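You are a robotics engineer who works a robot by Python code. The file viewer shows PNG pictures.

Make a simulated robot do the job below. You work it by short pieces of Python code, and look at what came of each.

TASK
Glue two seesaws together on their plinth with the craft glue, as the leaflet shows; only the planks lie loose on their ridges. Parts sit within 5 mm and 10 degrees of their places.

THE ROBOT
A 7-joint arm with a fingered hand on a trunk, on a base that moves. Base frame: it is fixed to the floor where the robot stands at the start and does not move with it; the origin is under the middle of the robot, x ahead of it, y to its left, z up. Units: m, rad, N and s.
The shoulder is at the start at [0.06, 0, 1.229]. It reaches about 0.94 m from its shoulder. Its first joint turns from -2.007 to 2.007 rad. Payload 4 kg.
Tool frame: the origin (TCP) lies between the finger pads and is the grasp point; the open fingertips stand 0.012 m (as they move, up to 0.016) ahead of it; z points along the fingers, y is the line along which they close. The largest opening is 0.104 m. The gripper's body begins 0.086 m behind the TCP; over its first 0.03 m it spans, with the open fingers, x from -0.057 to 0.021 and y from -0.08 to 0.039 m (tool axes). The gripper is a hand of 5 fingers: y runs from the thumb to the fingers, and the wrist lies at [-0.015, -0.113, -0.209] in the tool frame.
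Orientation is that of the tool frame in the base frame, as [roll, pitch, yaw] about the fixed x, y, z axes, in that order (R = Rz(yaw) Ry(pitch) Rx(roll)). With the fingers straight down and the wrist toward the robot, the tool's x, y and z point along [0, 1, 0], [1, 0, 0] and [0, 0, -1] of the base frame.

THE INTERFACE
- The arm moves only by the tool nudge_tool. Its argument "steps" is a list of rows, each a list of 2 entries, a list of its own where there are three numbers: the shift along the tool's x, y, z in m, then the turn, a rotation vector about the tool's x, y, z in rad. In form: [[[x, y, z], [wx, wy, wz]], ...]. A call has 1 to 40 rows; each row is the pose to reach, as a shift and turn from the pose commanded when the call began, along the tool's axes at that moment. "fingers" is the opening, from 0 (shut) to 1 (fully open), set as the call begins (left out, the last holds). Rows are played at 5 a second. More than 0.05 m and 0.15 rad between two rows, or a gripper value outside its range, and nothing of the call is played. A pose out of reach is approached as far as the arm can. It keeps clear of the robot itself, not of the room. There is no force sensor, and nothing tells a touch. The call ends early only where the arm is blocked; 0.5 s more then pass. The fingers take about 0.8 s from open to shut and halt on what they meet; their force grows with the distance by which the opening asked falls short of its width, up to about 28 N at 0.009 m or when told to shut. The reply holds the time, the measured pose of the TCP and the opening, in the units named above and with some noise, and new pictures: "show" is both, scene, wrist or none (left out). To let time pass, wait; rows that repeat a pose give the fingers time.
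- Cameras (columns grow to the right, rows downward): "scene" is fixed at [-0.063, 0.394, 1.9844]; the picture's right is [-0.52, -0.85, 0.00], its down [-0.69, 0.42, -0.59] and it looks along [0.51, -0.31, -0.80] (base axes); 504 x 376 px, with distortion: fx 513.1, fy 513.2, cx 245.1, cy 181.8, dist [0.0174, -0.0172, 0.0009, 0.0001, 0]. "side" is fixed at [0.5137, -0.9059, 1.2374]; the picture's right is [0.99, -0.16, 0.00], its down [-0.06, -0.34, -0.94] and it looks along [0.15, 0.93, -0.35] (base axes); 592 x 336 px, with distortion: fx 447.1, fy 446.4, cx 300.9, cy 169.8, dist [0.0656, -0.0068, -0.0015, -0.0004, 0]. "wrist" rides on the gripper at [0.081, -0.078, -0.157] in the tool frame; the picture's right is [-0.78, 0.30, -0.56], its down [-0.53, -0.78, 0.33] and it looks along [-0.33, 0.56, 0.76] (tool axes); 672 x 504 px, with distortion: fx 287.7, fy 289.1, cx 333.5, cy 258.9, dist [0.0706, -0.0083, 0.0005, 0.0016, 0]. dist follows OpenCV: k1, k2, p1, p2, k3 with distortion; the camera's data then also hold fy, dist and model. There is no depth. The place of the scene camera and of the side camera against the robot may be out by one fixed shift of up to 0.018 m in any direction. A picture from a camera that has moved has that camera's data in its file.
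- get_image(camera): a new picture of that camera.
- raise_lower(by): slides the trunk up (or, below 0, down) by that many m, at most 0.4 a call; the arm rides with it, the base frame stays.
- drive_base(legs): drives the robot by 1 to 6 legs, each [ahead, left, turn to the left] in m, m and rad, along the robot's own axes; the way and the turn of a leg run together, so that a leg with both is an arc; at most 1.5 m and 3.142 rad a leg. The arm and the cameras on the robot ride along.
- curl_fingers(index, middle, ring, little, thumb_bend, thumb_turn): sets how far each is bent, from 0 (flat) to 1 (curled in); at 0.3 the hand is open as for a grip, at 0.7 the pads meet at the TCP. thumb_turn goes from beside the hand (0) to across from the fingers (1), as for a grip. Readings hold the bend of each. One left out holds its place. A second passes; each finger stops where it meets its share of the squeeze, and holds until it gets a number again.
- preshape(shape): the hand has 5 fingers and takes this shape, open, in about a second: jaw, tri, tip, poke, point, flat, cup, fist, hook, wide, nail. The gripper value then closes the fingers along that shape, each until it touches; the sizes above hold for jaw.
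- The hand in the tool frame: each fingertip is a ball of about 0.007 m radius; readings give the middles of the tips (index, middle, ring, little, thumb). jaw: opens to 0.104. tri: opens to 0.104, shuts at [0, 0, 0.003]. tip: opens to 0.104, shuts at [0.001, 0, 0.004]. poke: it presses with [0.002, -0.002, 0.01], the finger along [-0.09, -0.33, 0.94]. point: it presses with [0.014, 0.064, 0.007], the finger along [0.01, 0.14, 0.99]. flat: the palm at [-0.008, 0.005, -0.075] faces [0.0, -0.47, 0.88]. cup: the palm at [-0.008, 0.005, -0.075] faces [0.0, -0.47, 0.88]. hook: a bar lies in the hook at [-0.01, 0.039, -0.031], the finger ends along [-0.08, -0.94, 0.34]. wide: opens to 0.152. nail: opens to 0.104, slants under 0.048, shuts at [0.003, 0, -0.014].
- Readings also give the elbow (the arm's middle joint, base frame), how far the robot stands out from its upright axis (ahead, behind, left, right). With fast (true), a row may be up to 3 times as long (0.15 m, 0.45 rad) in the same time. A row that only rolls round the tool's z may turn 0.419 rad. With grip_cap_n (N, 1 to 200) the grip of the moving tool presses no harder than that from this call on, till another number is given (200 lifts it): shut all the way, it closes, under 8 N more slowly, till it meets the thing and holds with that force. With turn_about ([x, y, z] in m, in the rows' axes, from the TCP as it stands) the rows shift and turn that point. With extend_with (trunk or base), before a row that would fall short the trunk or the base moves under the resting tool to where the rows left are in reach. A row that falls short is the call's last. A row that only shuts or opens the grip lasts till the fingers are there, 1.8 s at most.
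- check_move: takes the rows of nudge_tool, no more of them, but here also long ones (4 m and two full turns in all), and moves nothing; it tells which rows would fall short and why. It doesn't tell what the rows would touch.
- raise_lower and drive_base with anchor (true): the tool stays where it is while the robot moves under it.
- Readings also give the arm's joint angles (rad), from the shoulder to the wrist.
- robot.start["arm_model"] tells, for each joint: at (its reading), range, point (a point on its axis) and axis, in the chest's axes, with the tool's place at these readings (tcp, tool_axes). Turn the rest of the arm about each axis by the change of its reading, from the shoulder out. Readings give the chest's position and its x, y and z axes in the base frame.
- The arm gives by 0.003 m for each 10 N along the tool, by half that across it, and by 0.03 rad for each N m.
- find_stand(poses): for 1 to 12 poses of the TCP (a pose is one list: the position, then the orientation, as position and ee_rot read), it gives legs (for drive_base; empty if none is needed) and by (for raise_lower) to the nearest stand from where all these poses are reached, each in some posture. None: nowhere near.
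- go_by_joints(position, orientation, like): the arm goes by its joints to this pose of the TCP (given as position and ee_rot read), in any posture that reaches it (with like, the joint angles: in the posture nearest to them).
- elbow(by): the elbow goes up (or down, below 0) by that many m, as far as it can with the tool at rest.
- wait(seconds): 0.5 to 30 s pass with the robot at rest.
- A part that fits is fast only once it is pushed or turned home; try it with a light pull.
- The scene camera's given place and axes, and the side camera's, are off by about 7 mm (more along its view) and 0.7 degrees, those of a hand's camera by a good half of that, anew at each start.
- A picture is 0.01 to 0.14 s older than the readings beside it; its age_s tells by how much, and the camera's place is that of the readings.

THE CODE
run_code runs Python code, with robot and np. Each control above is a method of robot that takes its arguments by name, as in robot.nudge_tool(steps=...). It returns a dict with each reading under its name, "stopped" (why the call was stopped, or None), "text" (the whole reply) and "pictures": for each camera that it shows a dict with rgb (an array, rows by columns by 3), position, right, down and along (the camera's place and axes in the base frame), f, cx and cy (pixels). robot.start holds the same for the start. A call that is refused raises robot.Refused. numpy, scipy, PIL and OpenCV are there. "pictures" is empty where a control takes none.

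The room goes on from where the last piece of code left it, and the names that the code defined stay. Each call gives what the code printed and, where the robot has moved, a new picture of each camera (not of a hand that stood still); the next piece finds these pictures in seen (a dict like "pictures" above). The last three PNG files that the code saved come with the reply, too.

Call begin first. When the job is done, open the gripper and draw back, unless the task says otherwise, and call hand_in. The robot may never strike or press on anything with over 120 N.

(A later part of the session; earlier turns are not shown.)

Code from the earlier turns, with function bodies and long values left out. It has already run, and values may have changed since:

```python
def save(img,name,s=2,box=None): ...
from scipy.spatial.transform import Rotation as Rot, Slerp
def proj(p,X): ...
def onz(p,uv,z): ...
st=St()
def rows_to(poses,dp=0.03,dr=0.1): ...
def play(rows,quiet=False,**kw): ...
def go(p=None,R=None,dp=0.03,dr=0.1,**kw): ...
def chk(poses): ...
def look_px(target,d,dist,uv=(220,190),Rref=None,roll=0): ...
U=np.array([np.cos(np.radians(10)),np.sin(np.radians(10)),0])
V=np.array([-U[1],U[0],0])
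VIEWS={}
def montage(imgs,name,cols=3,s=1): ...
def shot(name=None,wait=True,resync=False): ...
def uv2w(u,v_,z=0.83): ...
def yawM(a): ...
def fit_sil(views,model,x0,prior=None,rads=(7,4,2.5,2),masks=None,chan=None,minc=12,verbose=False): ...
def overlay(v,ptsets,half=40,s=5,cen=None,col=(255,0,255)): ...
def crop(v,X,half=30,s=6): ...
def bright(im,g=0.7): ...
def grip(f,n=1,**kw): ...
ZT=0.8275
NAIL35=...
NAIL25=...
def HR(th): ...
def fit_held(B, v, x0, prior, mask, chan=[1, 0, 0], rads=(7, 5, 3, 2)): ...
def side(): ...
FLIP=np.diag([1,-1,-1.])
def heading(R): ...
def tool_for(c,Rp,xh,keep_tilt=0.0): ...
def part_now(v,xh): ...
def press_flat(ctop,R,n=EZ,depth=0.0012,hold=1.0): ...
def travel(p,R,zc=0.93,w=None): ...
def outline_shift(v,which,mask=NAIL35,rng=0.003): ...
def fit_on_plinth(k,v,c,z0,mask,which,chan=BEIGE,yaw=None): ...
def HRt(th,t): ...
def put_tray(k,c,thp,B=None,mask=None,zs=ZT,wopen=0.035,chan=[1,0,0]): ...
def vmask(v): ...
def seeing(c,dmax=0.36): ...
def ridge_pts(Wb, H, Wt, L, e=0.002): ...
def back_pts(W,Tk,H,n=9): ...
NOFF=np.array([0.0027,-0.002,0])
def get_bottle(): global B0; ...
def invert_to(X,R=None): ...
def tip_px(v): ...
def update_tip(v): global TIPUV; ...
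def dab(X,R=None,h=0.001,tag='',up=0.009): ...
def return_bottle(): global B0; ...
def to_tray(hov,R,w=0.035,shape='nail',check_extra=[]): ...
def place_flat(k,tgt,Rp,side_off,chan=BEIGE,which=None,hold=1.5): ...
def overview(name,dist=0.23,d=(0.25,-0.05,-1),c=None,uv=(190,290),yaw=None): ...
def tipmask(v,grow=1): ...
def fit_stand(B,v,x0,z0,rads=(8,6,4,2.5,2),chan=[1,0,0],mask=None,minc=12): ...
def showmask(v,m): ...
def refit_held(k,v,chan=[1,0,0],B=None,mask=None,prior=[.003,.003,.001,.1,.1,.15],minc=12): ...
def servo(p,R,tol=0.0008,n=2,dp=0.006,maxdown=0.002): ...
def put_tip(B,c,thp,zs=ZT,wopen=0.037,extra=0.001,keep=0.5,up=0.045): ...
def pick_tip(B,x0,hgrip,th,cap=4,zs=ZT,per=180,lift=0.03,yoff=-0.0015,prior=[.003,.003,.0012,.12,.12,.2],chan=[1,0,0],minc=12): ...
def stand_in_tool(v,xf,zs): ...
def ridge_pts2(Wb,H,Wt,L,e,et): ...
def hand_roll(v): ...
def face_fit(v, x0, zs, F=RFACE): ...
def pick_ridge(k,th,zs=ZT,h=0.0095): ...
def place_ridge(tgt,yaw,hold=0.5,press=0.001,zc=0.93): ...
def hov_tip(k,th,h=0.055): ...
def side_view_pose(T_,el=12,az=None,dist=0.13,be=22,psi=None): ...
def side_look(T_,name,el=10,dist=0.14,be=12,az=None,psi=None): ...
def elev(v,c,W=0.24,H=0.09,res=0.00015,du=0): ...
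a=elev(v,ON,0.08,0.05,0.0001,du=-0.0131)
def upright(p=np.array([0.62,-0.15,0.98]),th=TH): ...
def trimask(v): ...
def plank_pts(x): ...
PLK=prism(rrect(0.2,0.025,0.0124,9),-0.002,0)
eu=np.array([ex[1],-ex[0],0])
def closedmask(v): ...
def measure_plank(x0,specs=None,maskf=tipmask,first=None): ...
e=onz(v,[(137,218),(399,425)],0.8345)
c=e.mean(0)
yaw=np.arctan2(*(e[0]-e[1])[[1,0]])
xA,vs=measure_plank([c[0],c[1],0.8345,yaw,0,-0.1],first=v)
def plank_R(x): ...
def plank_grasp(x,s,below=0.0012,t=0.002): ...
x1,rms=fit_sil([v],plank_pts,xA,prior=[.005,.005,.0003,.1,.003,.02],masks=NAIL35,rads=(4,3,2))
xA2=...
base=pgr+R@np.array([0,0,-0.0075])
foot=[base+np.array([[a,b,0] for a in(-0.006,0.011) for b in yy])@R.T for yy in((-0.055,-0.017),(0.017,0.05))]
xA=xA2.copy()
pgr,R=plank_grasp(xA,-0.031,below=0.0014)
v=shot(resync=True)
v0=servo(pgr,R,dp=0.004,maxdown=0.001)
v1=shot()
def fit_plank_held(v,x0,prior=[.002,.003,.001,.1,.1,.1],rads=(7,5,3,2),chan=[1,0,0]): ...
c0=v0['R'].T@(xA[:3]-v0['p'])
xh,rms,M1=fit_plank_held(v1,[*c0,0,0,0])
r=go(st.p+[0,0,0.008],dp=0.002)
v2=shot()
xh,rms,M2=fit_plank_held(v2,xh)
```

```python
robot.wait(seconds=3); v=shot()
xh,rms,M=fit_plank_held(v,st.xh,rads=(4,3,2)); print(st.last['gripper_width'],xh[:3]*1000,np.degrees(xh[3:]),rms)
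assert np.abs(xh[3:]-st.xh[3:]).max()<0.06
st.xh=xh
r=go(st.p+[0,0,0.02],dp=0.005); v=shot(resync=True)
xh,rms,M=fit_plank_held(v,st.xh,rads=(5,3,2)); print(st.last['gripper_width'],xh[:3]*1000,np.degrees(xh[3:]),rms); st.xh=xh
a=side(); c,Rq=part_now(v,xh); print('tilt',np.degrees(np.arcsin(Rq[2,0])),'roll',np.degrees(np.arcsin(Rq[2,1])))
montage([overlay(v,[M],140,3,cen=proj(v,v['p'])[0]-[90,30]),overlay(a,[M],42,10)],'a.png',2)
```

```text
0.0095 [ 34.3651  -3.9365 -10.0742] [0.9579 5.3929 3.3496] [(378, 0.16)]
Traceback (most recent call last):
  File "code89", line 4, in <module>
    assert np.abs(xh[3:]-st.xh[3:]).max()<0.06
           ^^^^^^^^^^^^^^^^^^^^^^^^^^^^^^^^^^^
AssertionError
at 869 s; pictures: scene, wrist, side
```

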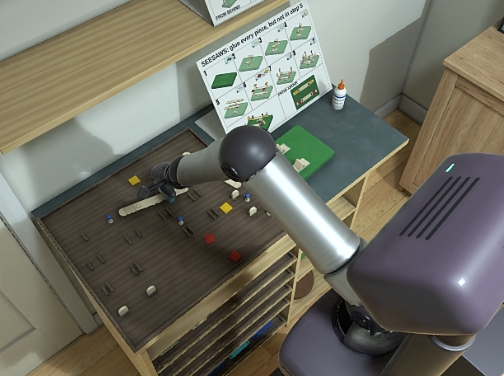

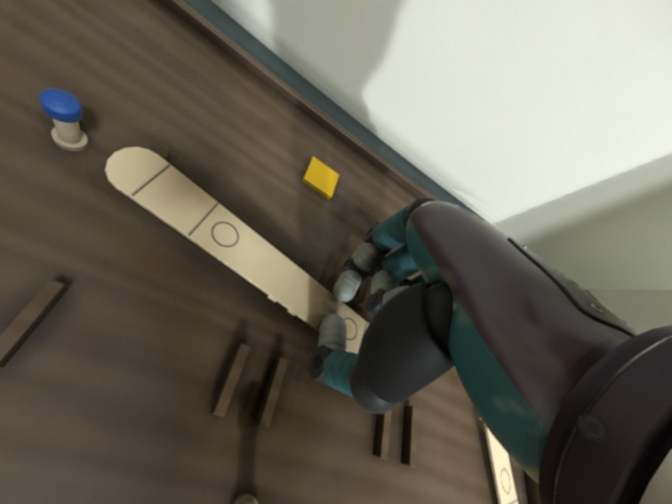

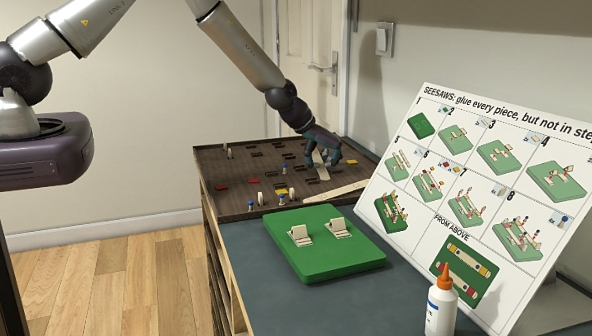

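```python
st.xh=xh; print(v['tips'][[0,4]]); ims=[crop(v,v['p'],45,6)]
r=grip(0,grip_cap_n=2)
for i in range(3):
    robot.wait(seconds=1.5); v=shot()
    xh,rms,M=fit_plank_held(v,st.xh,rads=(5,3,2)); print(st.last['gripper_width'],xh[:3]*1000,np.degrees(xh[3:]),rms,v['tips'][[0,4]].ravel()); st.xh=xh
ims.append(overlay(v,[M],45,6,cen=proj(v,v['p'])[0])); a=side(); ims.append(overlay(a,[M],27,10))
montage(ims,'a.png',3)
```

```text
[[ 0.003   0.0087 -0.0127]
 [ 0.0034 -0.0169 -0.0148]]
0.0098 [34.2539 -5.7238 -9.7757] [0.6938 4.996  1.9893] [(384, 0.13)] [ 0.0036  0.0083 -0.0135  0.0029 -0.0182 -0.0153]
0.0105 [34.3363 -5.4159 -9.6856] [-0.1111  5.2337  1.776 ] [(383, 0.15)] [ 0.0036  0.0083 -0.0135  0.0029 -0.0182 -0.0153]
0.0105 [34.3863 -5.3492 -9.561 ] [-0.2653  5.2165  1.7834] [(383, 0.16)] [ 0.0036  0.0083 -0.0135  0.0029 -0.0182 -0.0153]
at 876 s; pictures: scene, wrist, side, a.png
```

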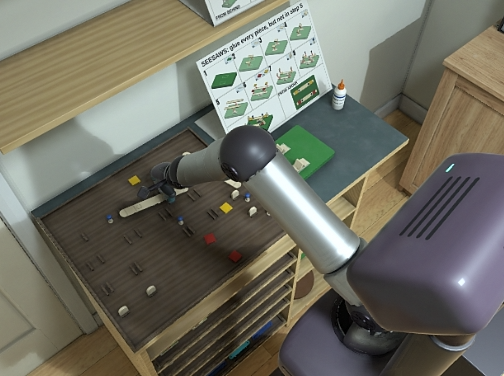

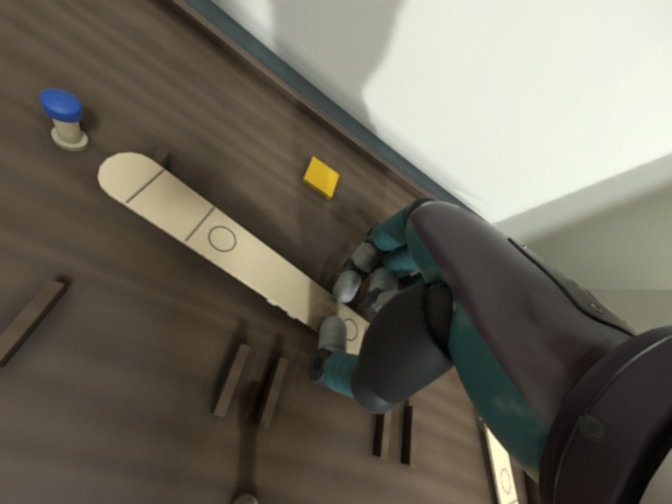

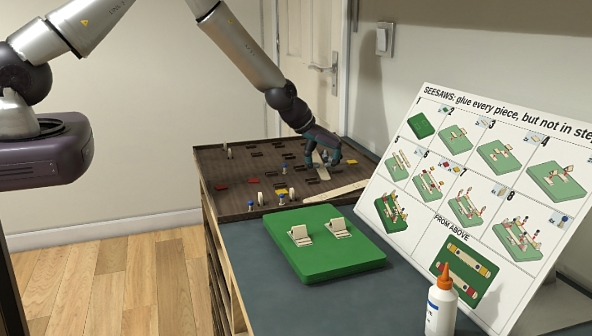

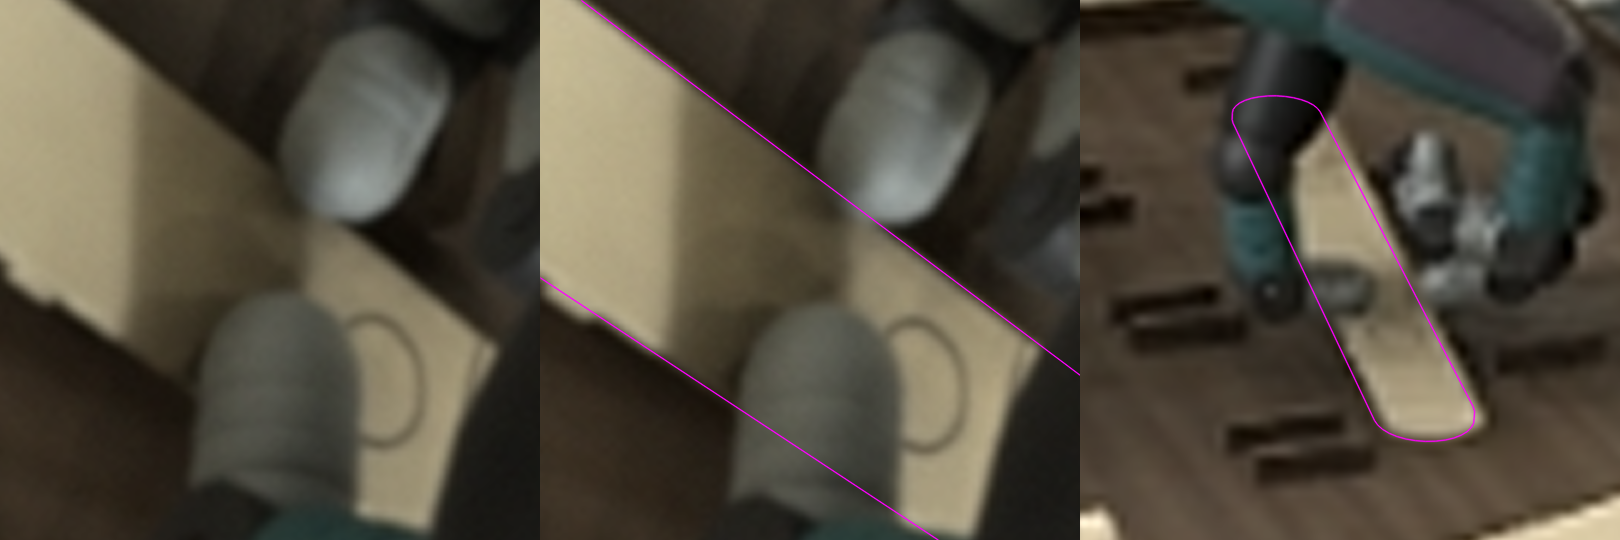

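```python
def tool_exact(c,Rp,xh): return tool_for(c,Rp,xh,keep_tilt=1.0)
Rp=yawM(xA[3])@Rot.from_euler('y',-xA[4]).as_matrix()
pt,Rt=tool_exact(xA[:3]+[0.001,0,0.0005],Rp,st.xh); print(pt-st.p,np.degrees(Rot.from_matrix(Rt@st.R.T).as_rotvec()))
v=shot(resync=True,wait=False)
go(pt+[0,0,0.006],Rt,dp=0.004,dr=0.03,quiet=True); v0=servo(pt,Rt,dp=0.002,maxdown=0.001)
x0_,rms=fit_sil([v0],plank_pts,xA,prior=[.005,.005,.0005,.1,.05,.1],masks=NAIL25,rads=(7,4,3,2)); print('down',x0_[:3],np.degrees(x0_[3:]),rms)
r=grip(0.037/0.104); v1=shot(); print(r['gripper_width'],v1['tips'][[0,4]])
x1_,rms=fit_sil([v1],plank_pts,x0_,prior=[.005,.005,.0005,.1,.05,.1],masks=NAIL35,rads=(12,9,7,4,3,2)); print('open',x1_[:3],np.degrees(x1_[3:]),rms)
montage([overlay(a,[plank_pts(b)],140,3,cen=proj(a,a['p'])[0]-[90,30]) for a,b in((v0,x0_),(v1,x1_))],'a.png',2)
```

```text
[ 0.006  -0.0011 -0.0031] [-5.2201 -0.082   1.7906]
down [0.7524 0.1834 0.8325] [93.1089  1.3802 -0.5323] [(383, 0.14)]
0.0382 [[ 0.0008  0.0252 -0.0118]
 [ 0.0004 -0.0282 -0.0143]]
open [0.7481 0.1826 0.8324] [91.1302 -0.346  27.3899] [(225, 0.16)]
at 881 s; pictures: scene, wrist, side, a.png
```

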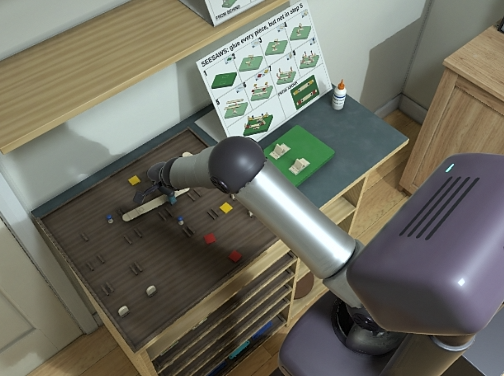

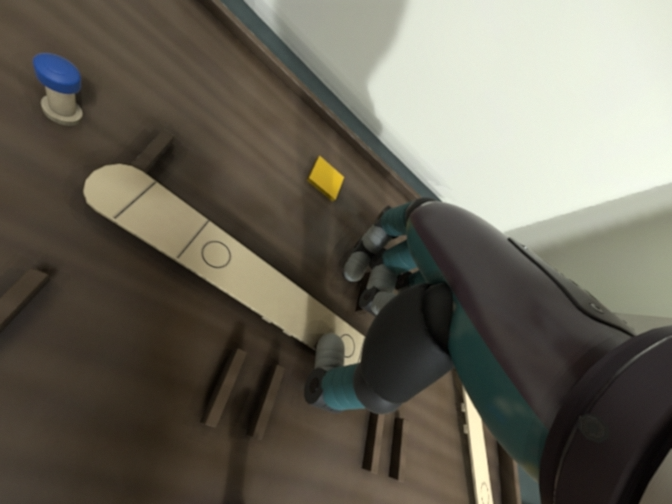

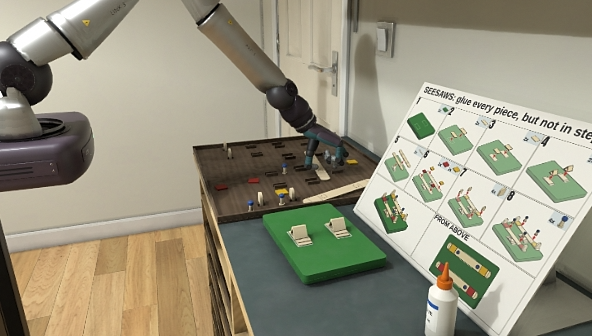

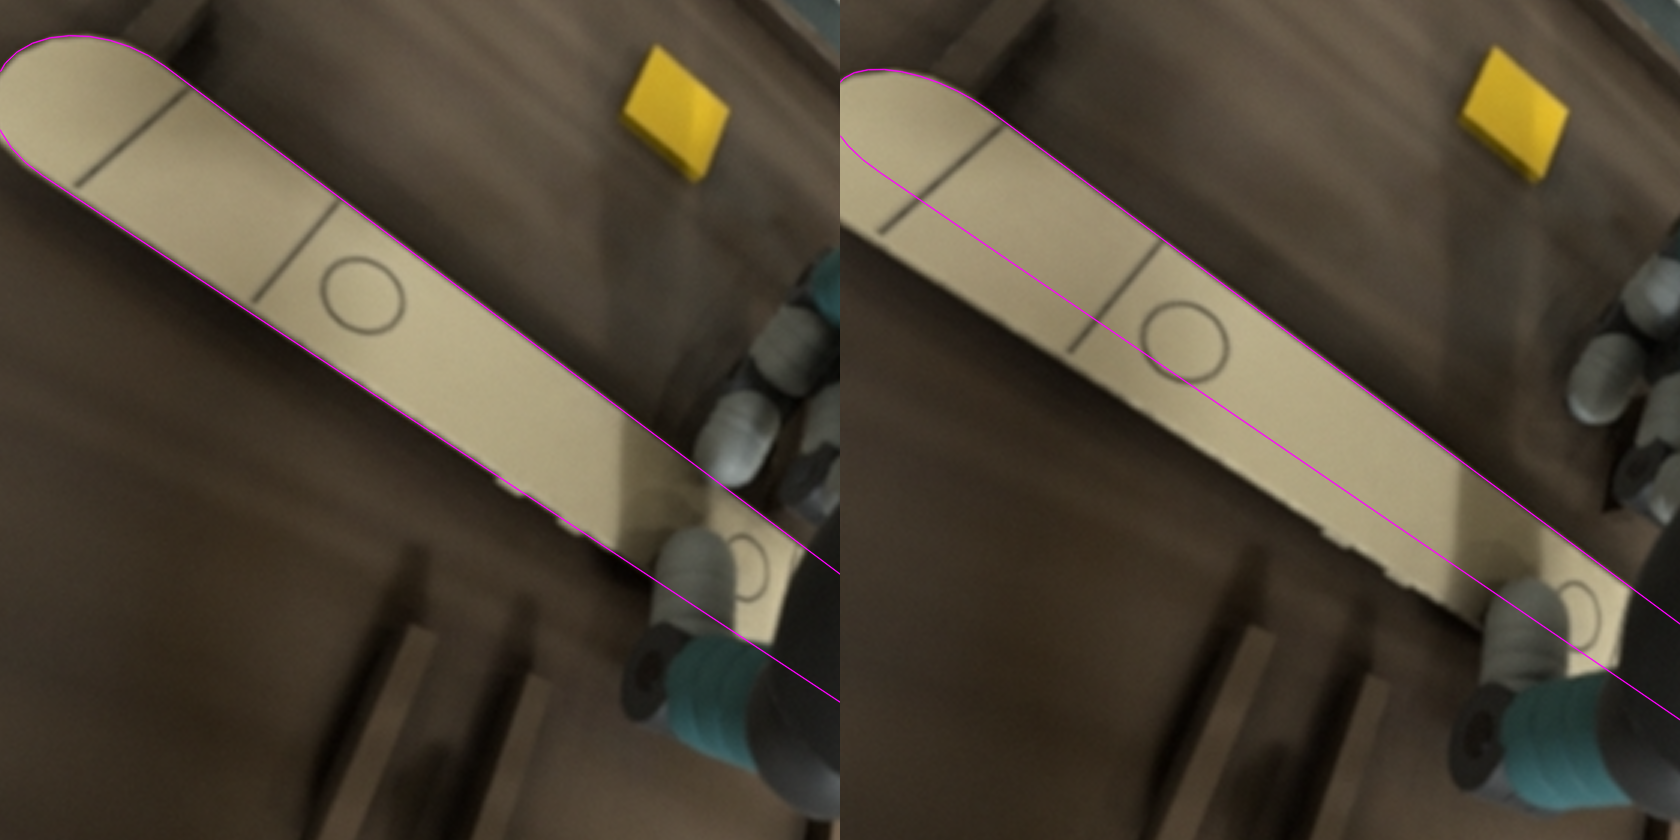

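```python
robot.wait(seconds=3); v=shot()
xh0=st.xh.copy(); xh0[1]-=0.0100
xh,rms,M=fit_plank_held(v,xh0,rads=(8,5,3,2)); print(xh[:3]*1000,np.degrees(xh[3:]),rms); c,Rq=part_now(v,xh)
print('plank centre u,v,z',c@U,c@V,c[2],'heading',np.degrees(np.arctan2(Rq[1,0],Rq[0,0])),'thumb v',(v['p']+v['R']@v['tips'][4])@V)
t12=VIEWS['t12']
print('rail ends',[(round(a@U,4),round(a@V,4)) for a in onz(t12,[(242,393),(271,408),(351,450),(371,459)],ZT+0.006)])
ims=[overlay(v,[M],140,2,cen=proj(v,v['p'])[0]-[90,0])]
for i in range(3):
    go(st.p-0.006*U,dp=0.002,quiet=True); v=shot()
    xh2,rms,M=fit_plank_held(v,xh,rads=(10,7,5,3,2)); c,Rq=part_now(v,xh2); print(xh2[:3]*1000,np.degrees(xh2[3:]),rms,'u',c@U,'err',(v['p']-st.p)*1000); xh=xh2
    ims.append(overlay(v,[M],140,2,cen=proj(v,v['p'])[0]-[90,0]))
montage(ims,'a.png',2,1.3)
```

```text
[ 33.2223 -13.9694  -9.4788] [-1.5905  6.6424  1.1503] [(410, 0.2)]
plank centre u,v,z 0.7640550380930667 0.049334832146366026 0.833167121277438 heading 93.9486205514743 thumb v 0.01860992873308573
rail ends [(np.float64(0.7336), np.float64(0.0642)), (np.float64(0.7323), np.float64(0.0412)), (np.float64(0.7289), np.float64(-0.0318)), (np.float64(0.729), np.float64(-0.0522))]
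[ 33.7354 -13.0758  -9.8047] [-5.9324  7.2394  1.4235] [(413, 0.19)] u 0.758738294975645 err [-1.3884 -0.1623 -0.4315]
[ 34.4388 -14.3563  -9.6543] [-2.6707  7.6707 -0.2068] [(422, 0.21)] u 0.7533584647416433 err [0.4203 0.2417 0.1351]
[ 34.8346 -14.1682  -9.7205] [-5.2387  5.8403 -4.0389] [(415, 0.2)] u 0.7471903573591676 err [0.0126 0.1419 0.4507]
at 890 s; pictures: scene, wrist, side, a.png
```

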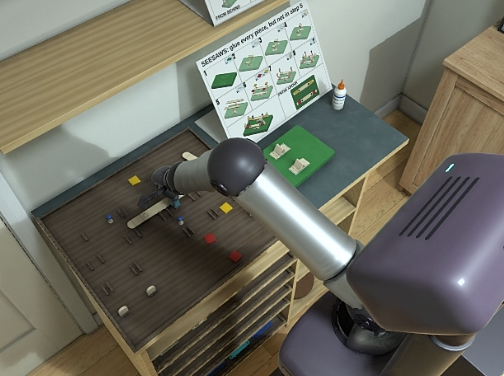

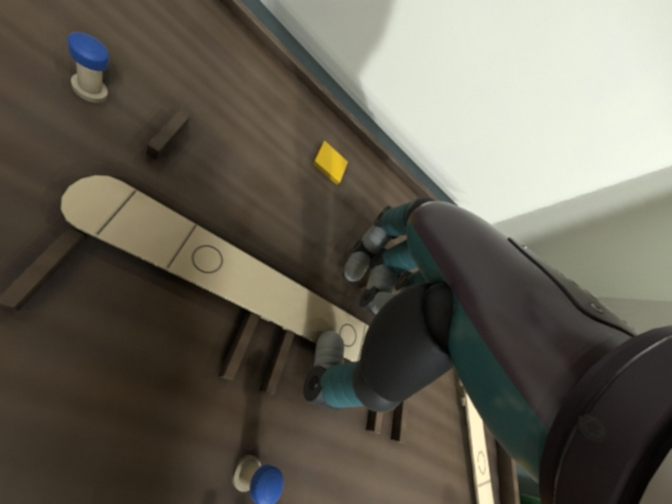

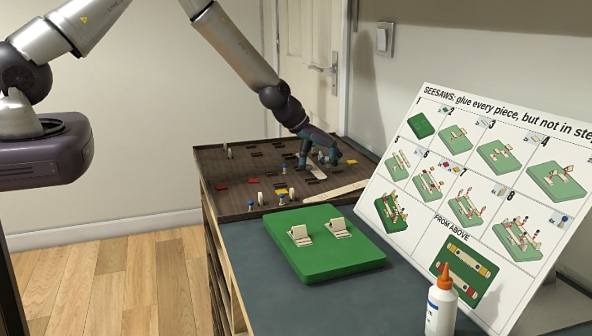

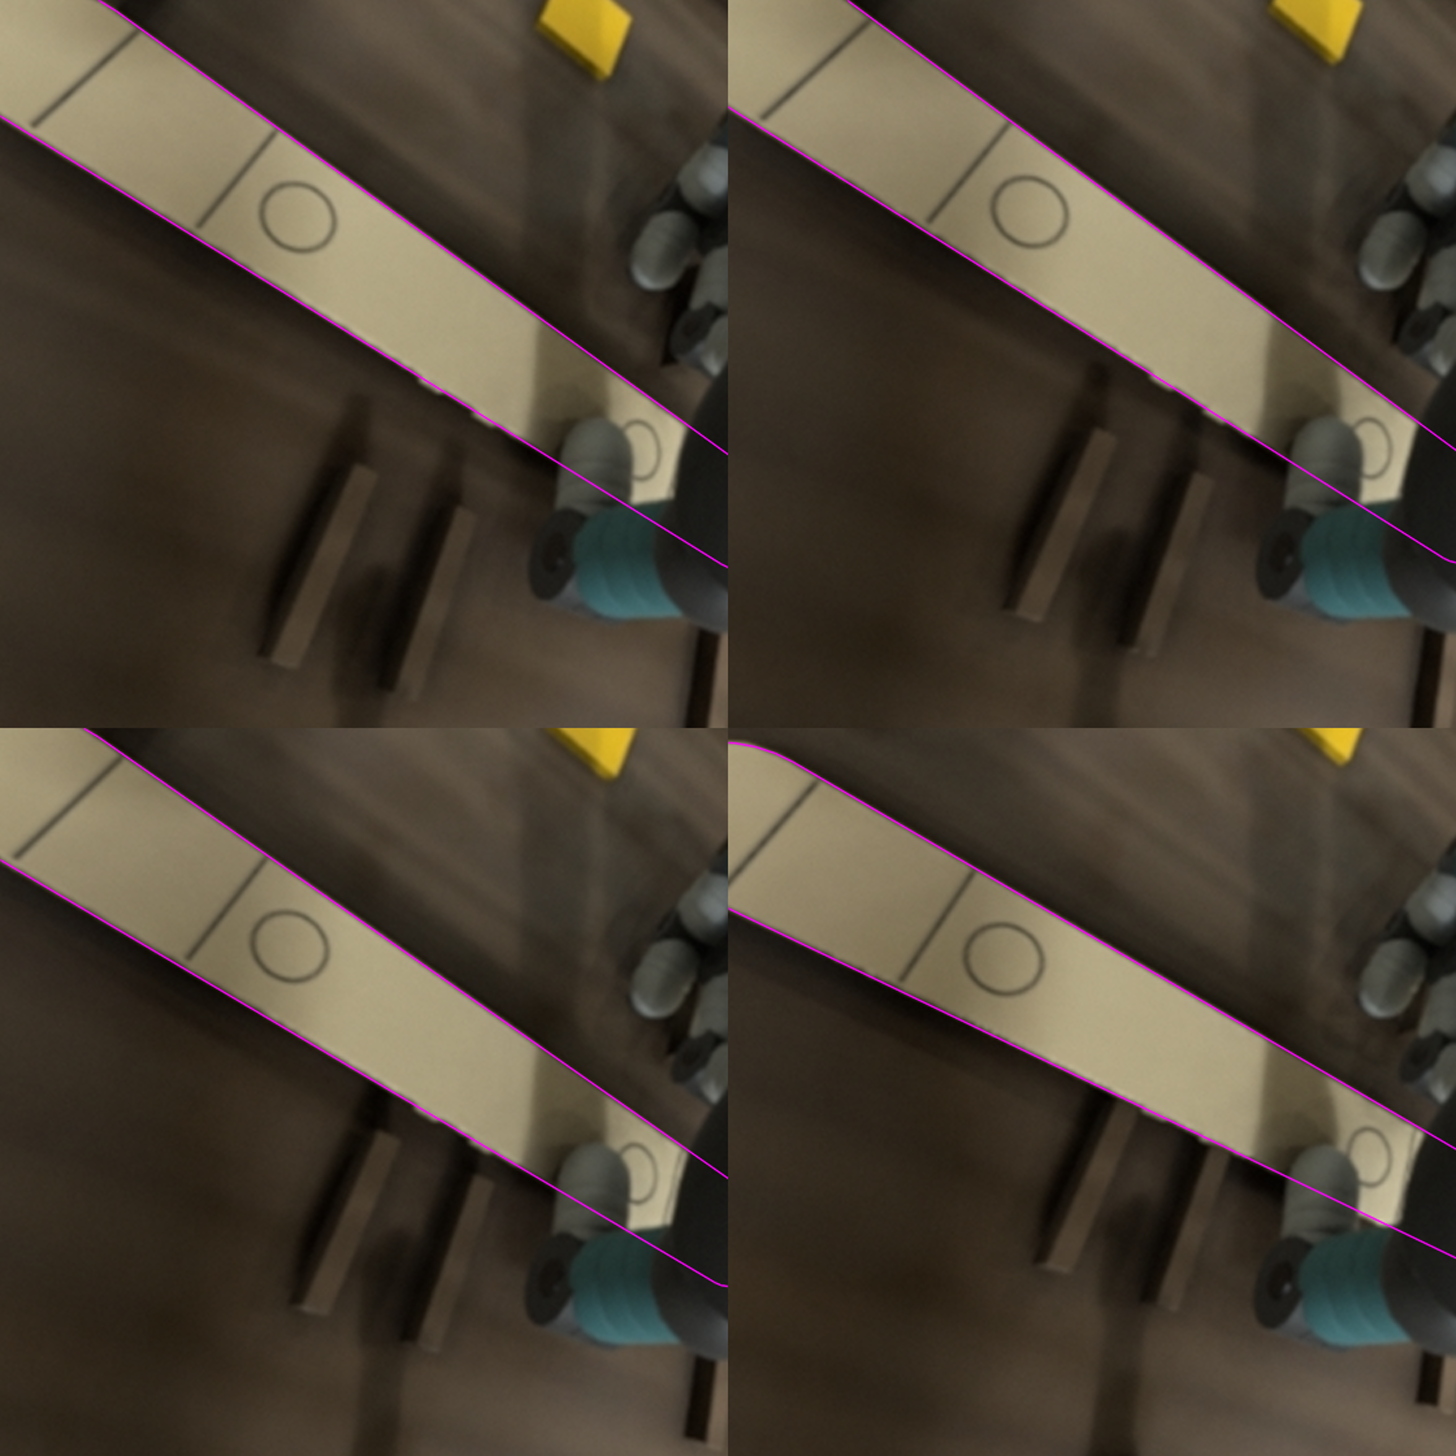

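```python
ims=[]
for i in range(3):
    go(st.p-0.003*U,dp=0.001,quiet=True); v=shot()
    xh2,rms,M=fit_plank_held(v,xh,rads=(8,7,5,3,2)); c,Rq=part_now(v,xh2); print(xh2[:3]*1000,np.degrees(xh2[3:]),rms,'u',c@U,'z',c[2],'err',(v['p']-st.p)*1000,v['tips'][4]); xh=xh2
    ims.append(overlay(v,[M],100,3,cen=proj(v,v['p'])[0]-[50,0]))
montage(ims,'a.png',3,1)
```

```text
[ 33.6867 -12.3259  -8.8458] [ 4.0396  4.1147 -4.7371] [(408, 0.18)] u 0.7468062496861769 z 0.8328087555825592 err [0.8659 0.3028 0.0049] [ 0.0024 -0.0273 -0.0144]
[34.1825 -9.157  -8.6282] [ 4.0756  3.8939 -4.607 ] [(402, 0.18)] u 0.7459421040570119 z 0.8316052863883835 err [-0.0216 -0.6369 -0.9148] [ 0.0024 -0.0273 -0.0144]
[34.5102 -6.662  -8.5002] [ 2.9244  3.8563 -4.505 ] [(398, 0.16)] u 0.7459303943005241 z 0.8324991911112778 err [ 0.4802 -0.5517  0.1626] [ 0.0024 -0.0273 -0.0144]
at 895 s; pictures: scene, wrist, side, a.png
```

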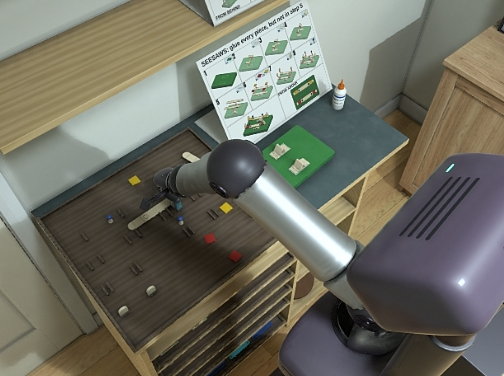

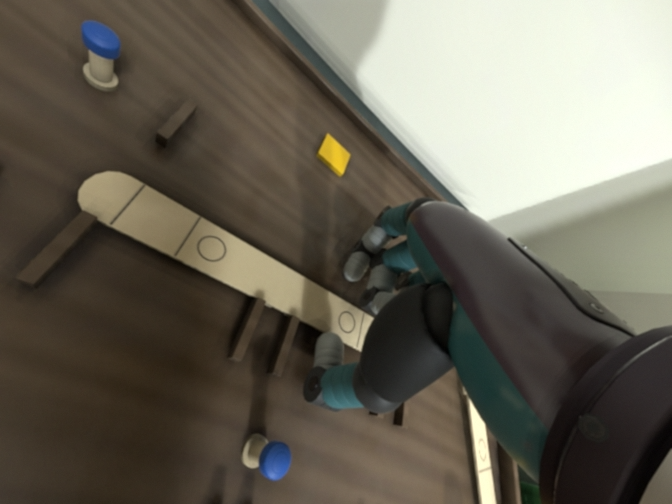

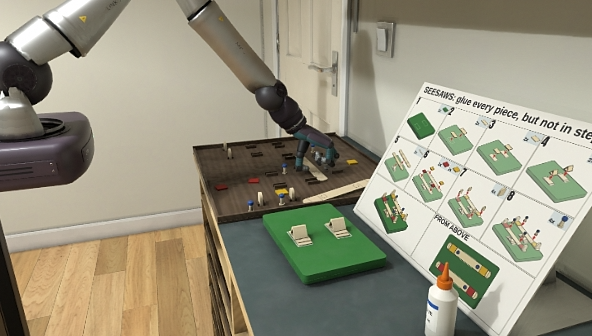

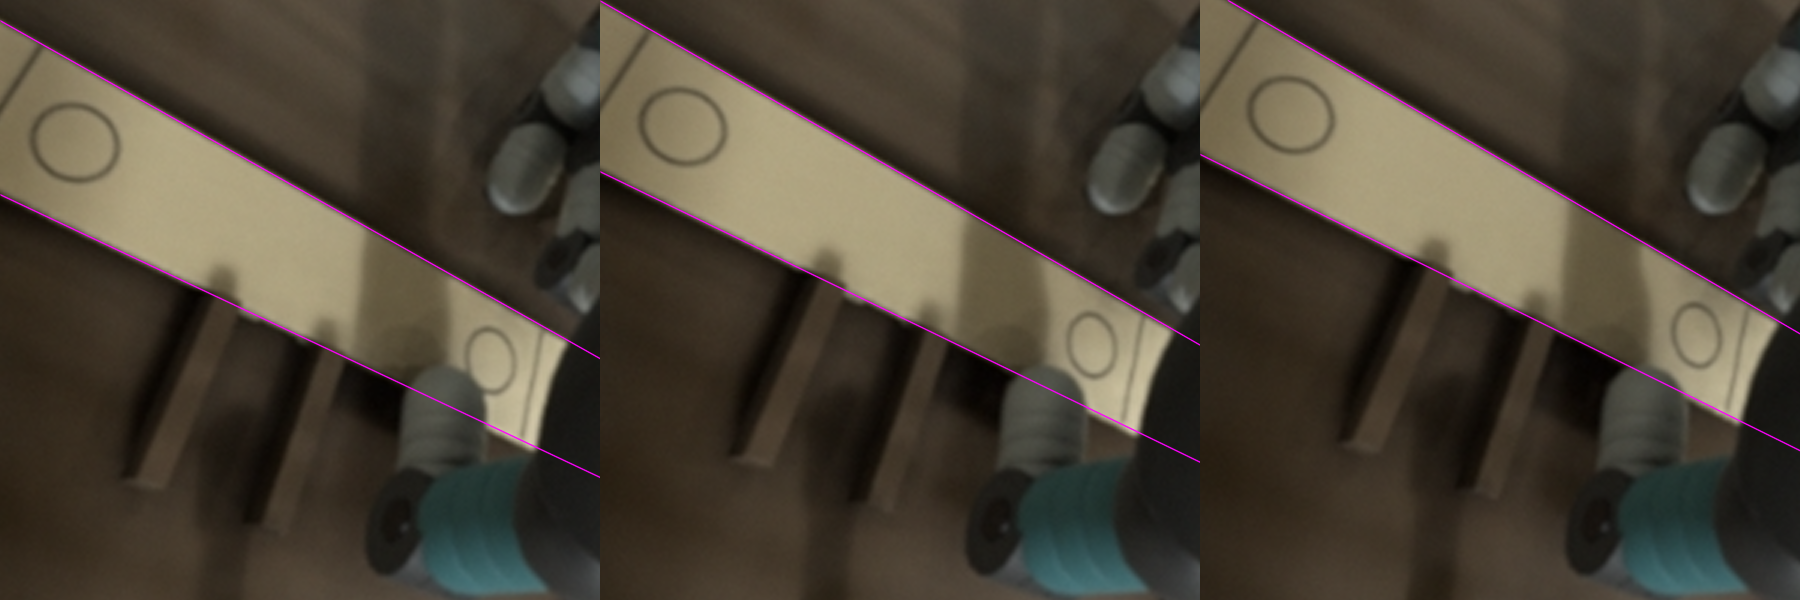

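```python
import inspect
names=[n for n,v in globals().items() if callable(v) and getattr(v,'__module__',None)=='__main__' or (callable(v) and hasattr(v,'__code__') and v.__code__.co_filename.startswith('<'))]
print(names)
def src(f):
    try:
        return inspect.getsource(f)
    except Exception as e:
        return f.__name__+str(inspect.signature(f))
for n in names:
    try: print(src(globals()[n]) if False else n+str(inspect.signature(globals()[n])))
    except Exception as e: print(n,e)
print(st.p, st.R)
print(st.last.keys() if hasattr(st.last,'keys') else st.last)
```

```text
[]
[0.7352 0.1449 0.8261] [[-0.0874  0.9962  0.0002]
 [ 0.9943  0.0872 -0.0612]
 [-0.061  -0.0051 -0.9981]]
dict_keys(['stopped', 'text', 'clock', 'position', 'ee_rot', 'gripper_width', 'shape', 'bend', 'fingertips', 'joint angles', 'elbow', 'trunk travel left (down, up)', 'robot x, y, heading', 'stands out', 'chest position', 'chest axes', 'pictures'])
at 895 s; pictures: none, as the robot has not moved
```

```python
v=shot('now'); save(v['rgb'],'a.png',2)
```

```text
at 895 s; pictures: scene, wrist, side, a.png
```

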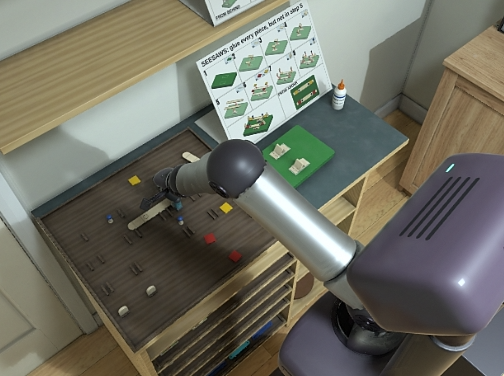

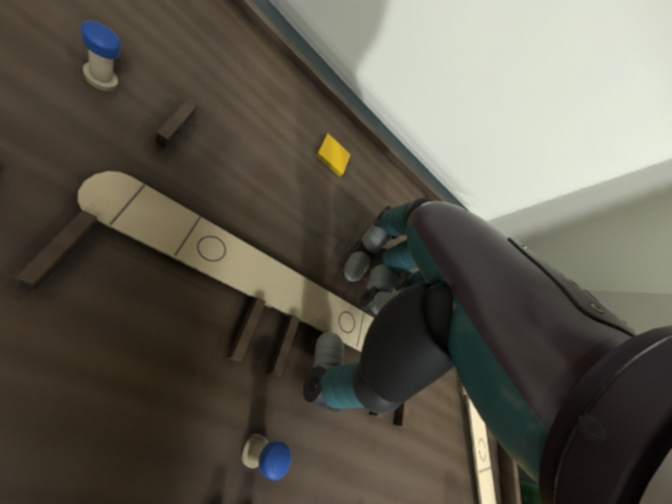

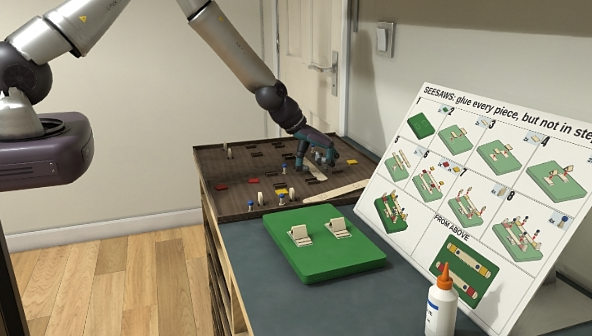

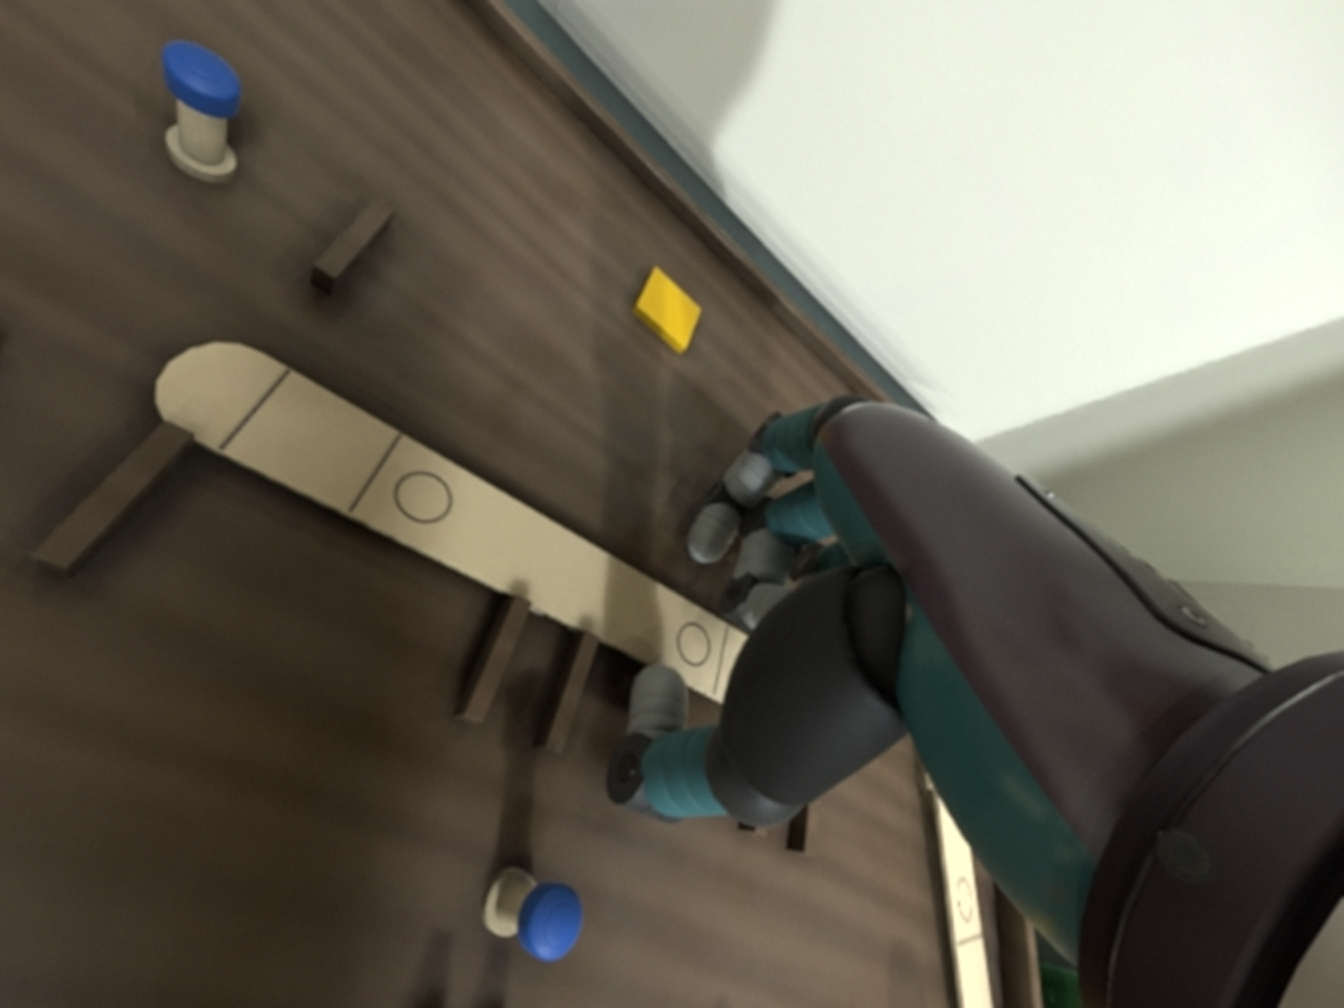

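```python
print(v['p'],st.p,v['tp'])
print(PLK.min(0),PLK.max(0))
c0=uv2w(0.746,0.049,0.832); print(c0)
x,rms=fit_sil([v],plank_pts,[c0[0],c0[1],0.832,np.radians(99.5),0,0],prior=[.005,.005,.0005,.1,.005,.005],masks=NAIL35,rads=(9,6,4,3,2)); print(x[:3],np.degrees(x[3:]),rms)
xA=x
print('in tool',v['R'].T@(x[:3]-v['p'])*1000)
save(bright(overlay(v,[plank_pts(x)],170,3,cen=(230,280))),'a.png',1)
save(bright(crop(v,x[:3],60,8)),'b.png',1)
```

```text
[0.7356 0.1444 0.8263] [0.7352 0.1449 0.8261] [0.736  0.1443 0.8249]
[-0.1    -0.0125 -0.002 ] [0.1    0.0125 0.    ]
[0.7262 0.1778 0.832 ]
[0.7268 0.1797 0.8299] [99.3304 -0.0077  0.0557] [(403, 0.14)]
in tool [35.6117 -5.6831 -5.9607]
at 895 s; pictures: a.png, b.png
```

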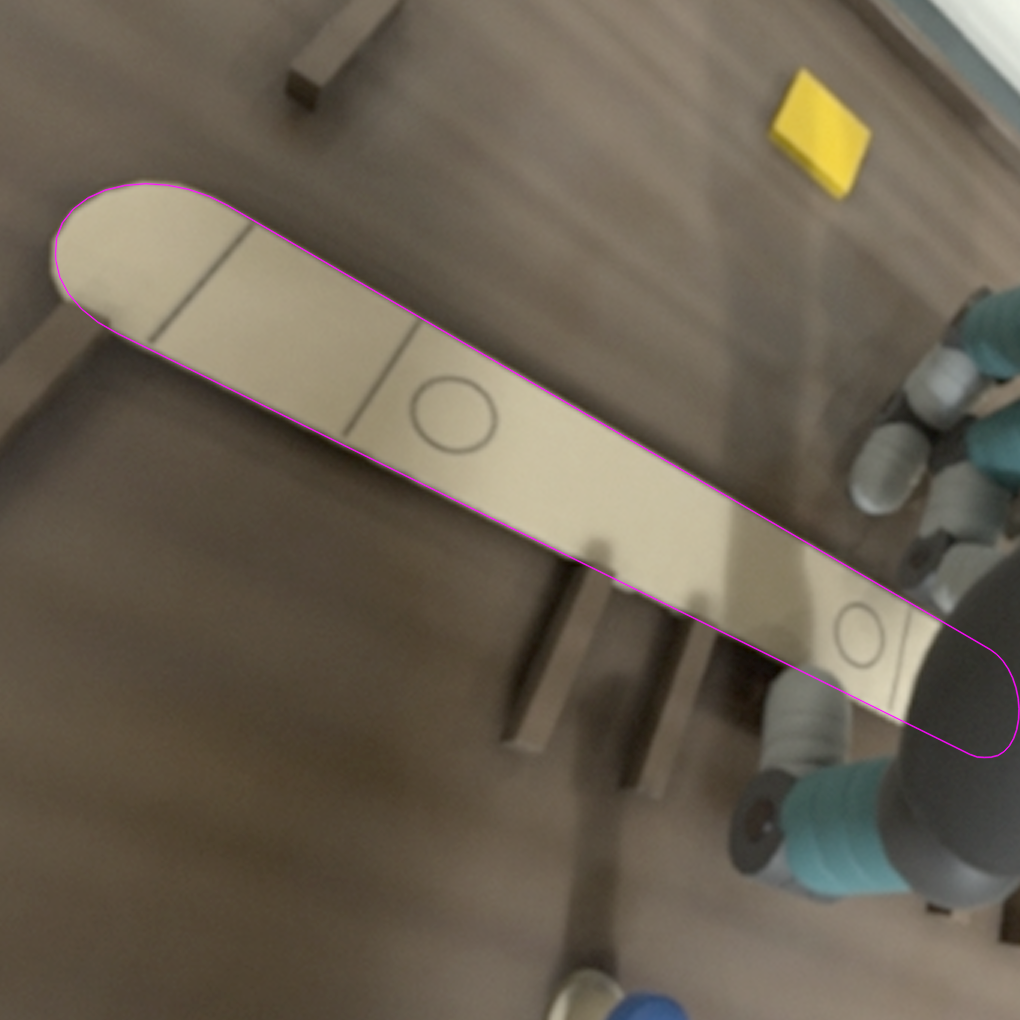

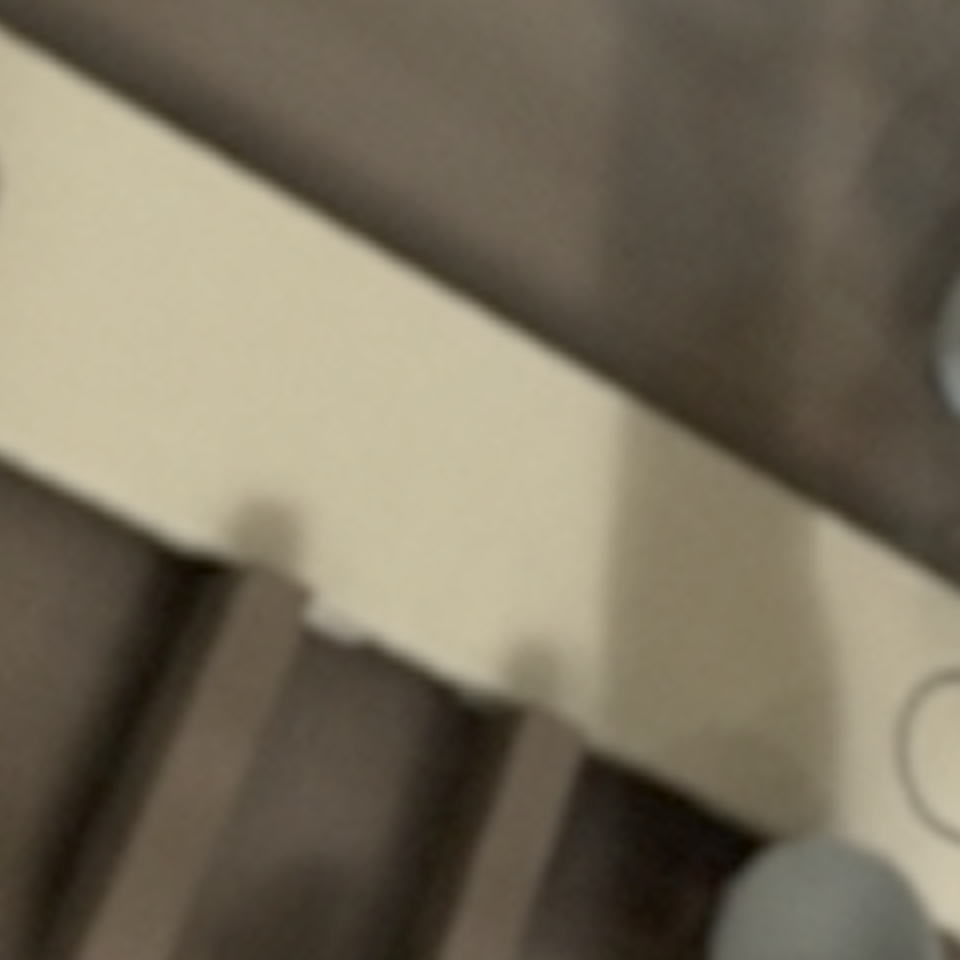

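```python
R=HR(9.3); ax=yawM(xA[3])[:,0]
pin=xA[:3]-0.031*ax; print(pin@U,pin@V)
base=np.r_[pin[:2],0]-R@NOFF+0.0012*U
go(base+[0,0,0.8275],R,quiet=True); v=shot(wait=False); err=v['p']-st.p; print(err*1000)
x,rms=fit_sil([v],plank_pts,xA,prior=[.005,.005,.0005,.1,.005,.005],masks=NAIL35,rads=(6,4,3,2)); print(x[:3],np.degrees(x[3:]),rms,v['R'].T@(x[:3]-v['p'])*1000)
go(base+[0,0,ZT+0.002-0.0077]-0.7*err,R,dp=0.003,quiet=True); v=shot(wait=False); print('nail h',(v['p'][2]+0.0077-ZT)*1000)
ims=[bright(crop(v,v['p']+v['R']@[0.012,0,-0.007],55,4))]
r=grip(0.012/0.104,grip_cap_n=1); print(r['gripper_width'],r['fingertips'][0],r['fingertips'][4],r['clock'])
v=shot(); print(st.last['gripper_width'],v['tips'][[0,4]])
xh,rms,M=fit_plank_held(v,[0.033,-0.002,-0.0095,0,0,0]); print(xh[:3]*1000,np.degrees(xh[3:]),rms)
ims.append(bright(crop(v,v['p']+v['R']@[0.012,0,-0.007],55,4)))
montage(ims,'a.png',cols=2)
```

```text
0.7466146948637481 0.0197132749831746
[ 0.7085 -1.2698 -1.0359]
[0.7276 0.1798 0.8281] [99.2563 -0.0148  0.1311] [(380, 0.14)] [35.0644 -2.9077 -1.8219]
nail h 2.072785960167245
0.0206 [0.0031, 0.015, -0.0137] [0.0018, -0.0209, -0.0147] 897.9
0.0195 [[ 0.0033  0.0143 -0.0128]
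 [ 0.0019 -0.021  -0.0144]]
[33.1953  0.1568 -9.3282] [3.3061 2.7088 2.0718] [(372, 0.15)]
at 898 s; pictures: scene, wrist, side, a.png
```

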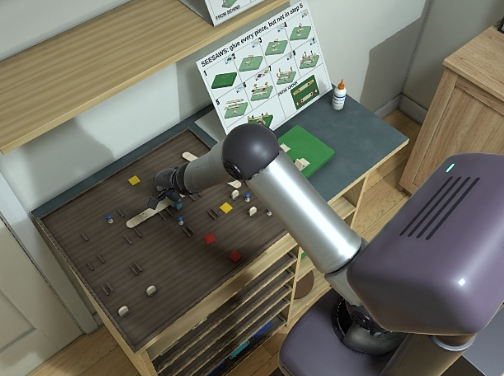

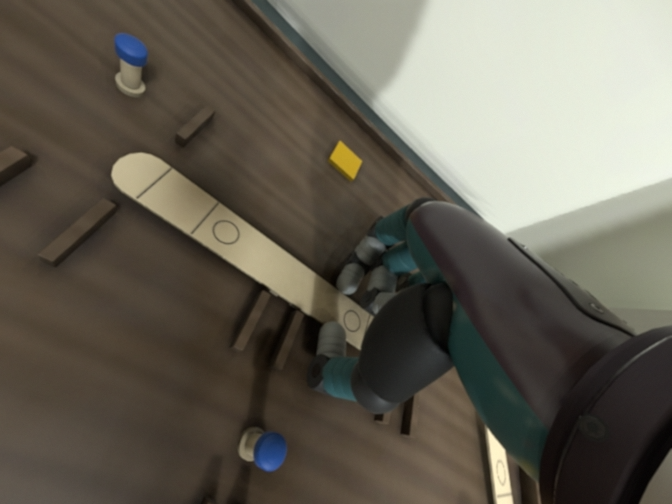

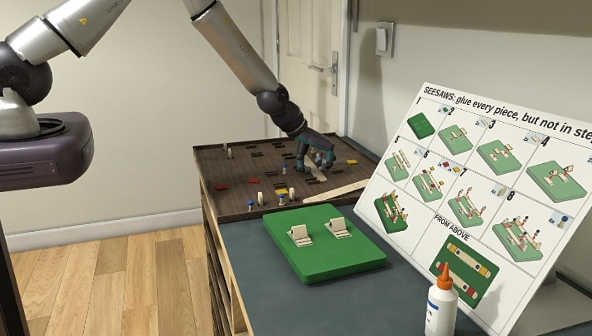

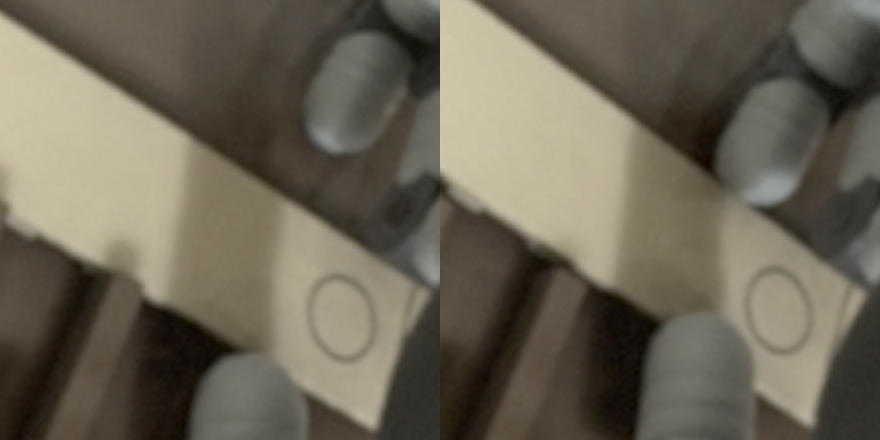

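```python
p0=st.p.copy(); ims=[]
for dz in (0.004,0.008):
    r=go(p0+[0,0,dz],dp=0.002,quiet=True); v=shot()
    xh,rms,M=fit_plank_held(v,xh); print(dz,st.last['gripper_width'],xh[:3]*1000,np.degrees(xh[3:]),rms)
    ims.append(bright(overlay(v,[M],150,2,cen=(240,260))))
montage(ims,'a.png',cols=2)
```

```text
0.004 0.0212 [33.6415 -1.0727 -9.1421] [ 3.354  -3.2541  2.928 ] [(361, 0.14)]
0.008 0.0212 [33.7253 -1.6955 -8.8972] [ 3.3161 -5.9124  3.3714] [(356, 0.13)]
at 901 s; pictures: scene, wrist, side, a.png
```

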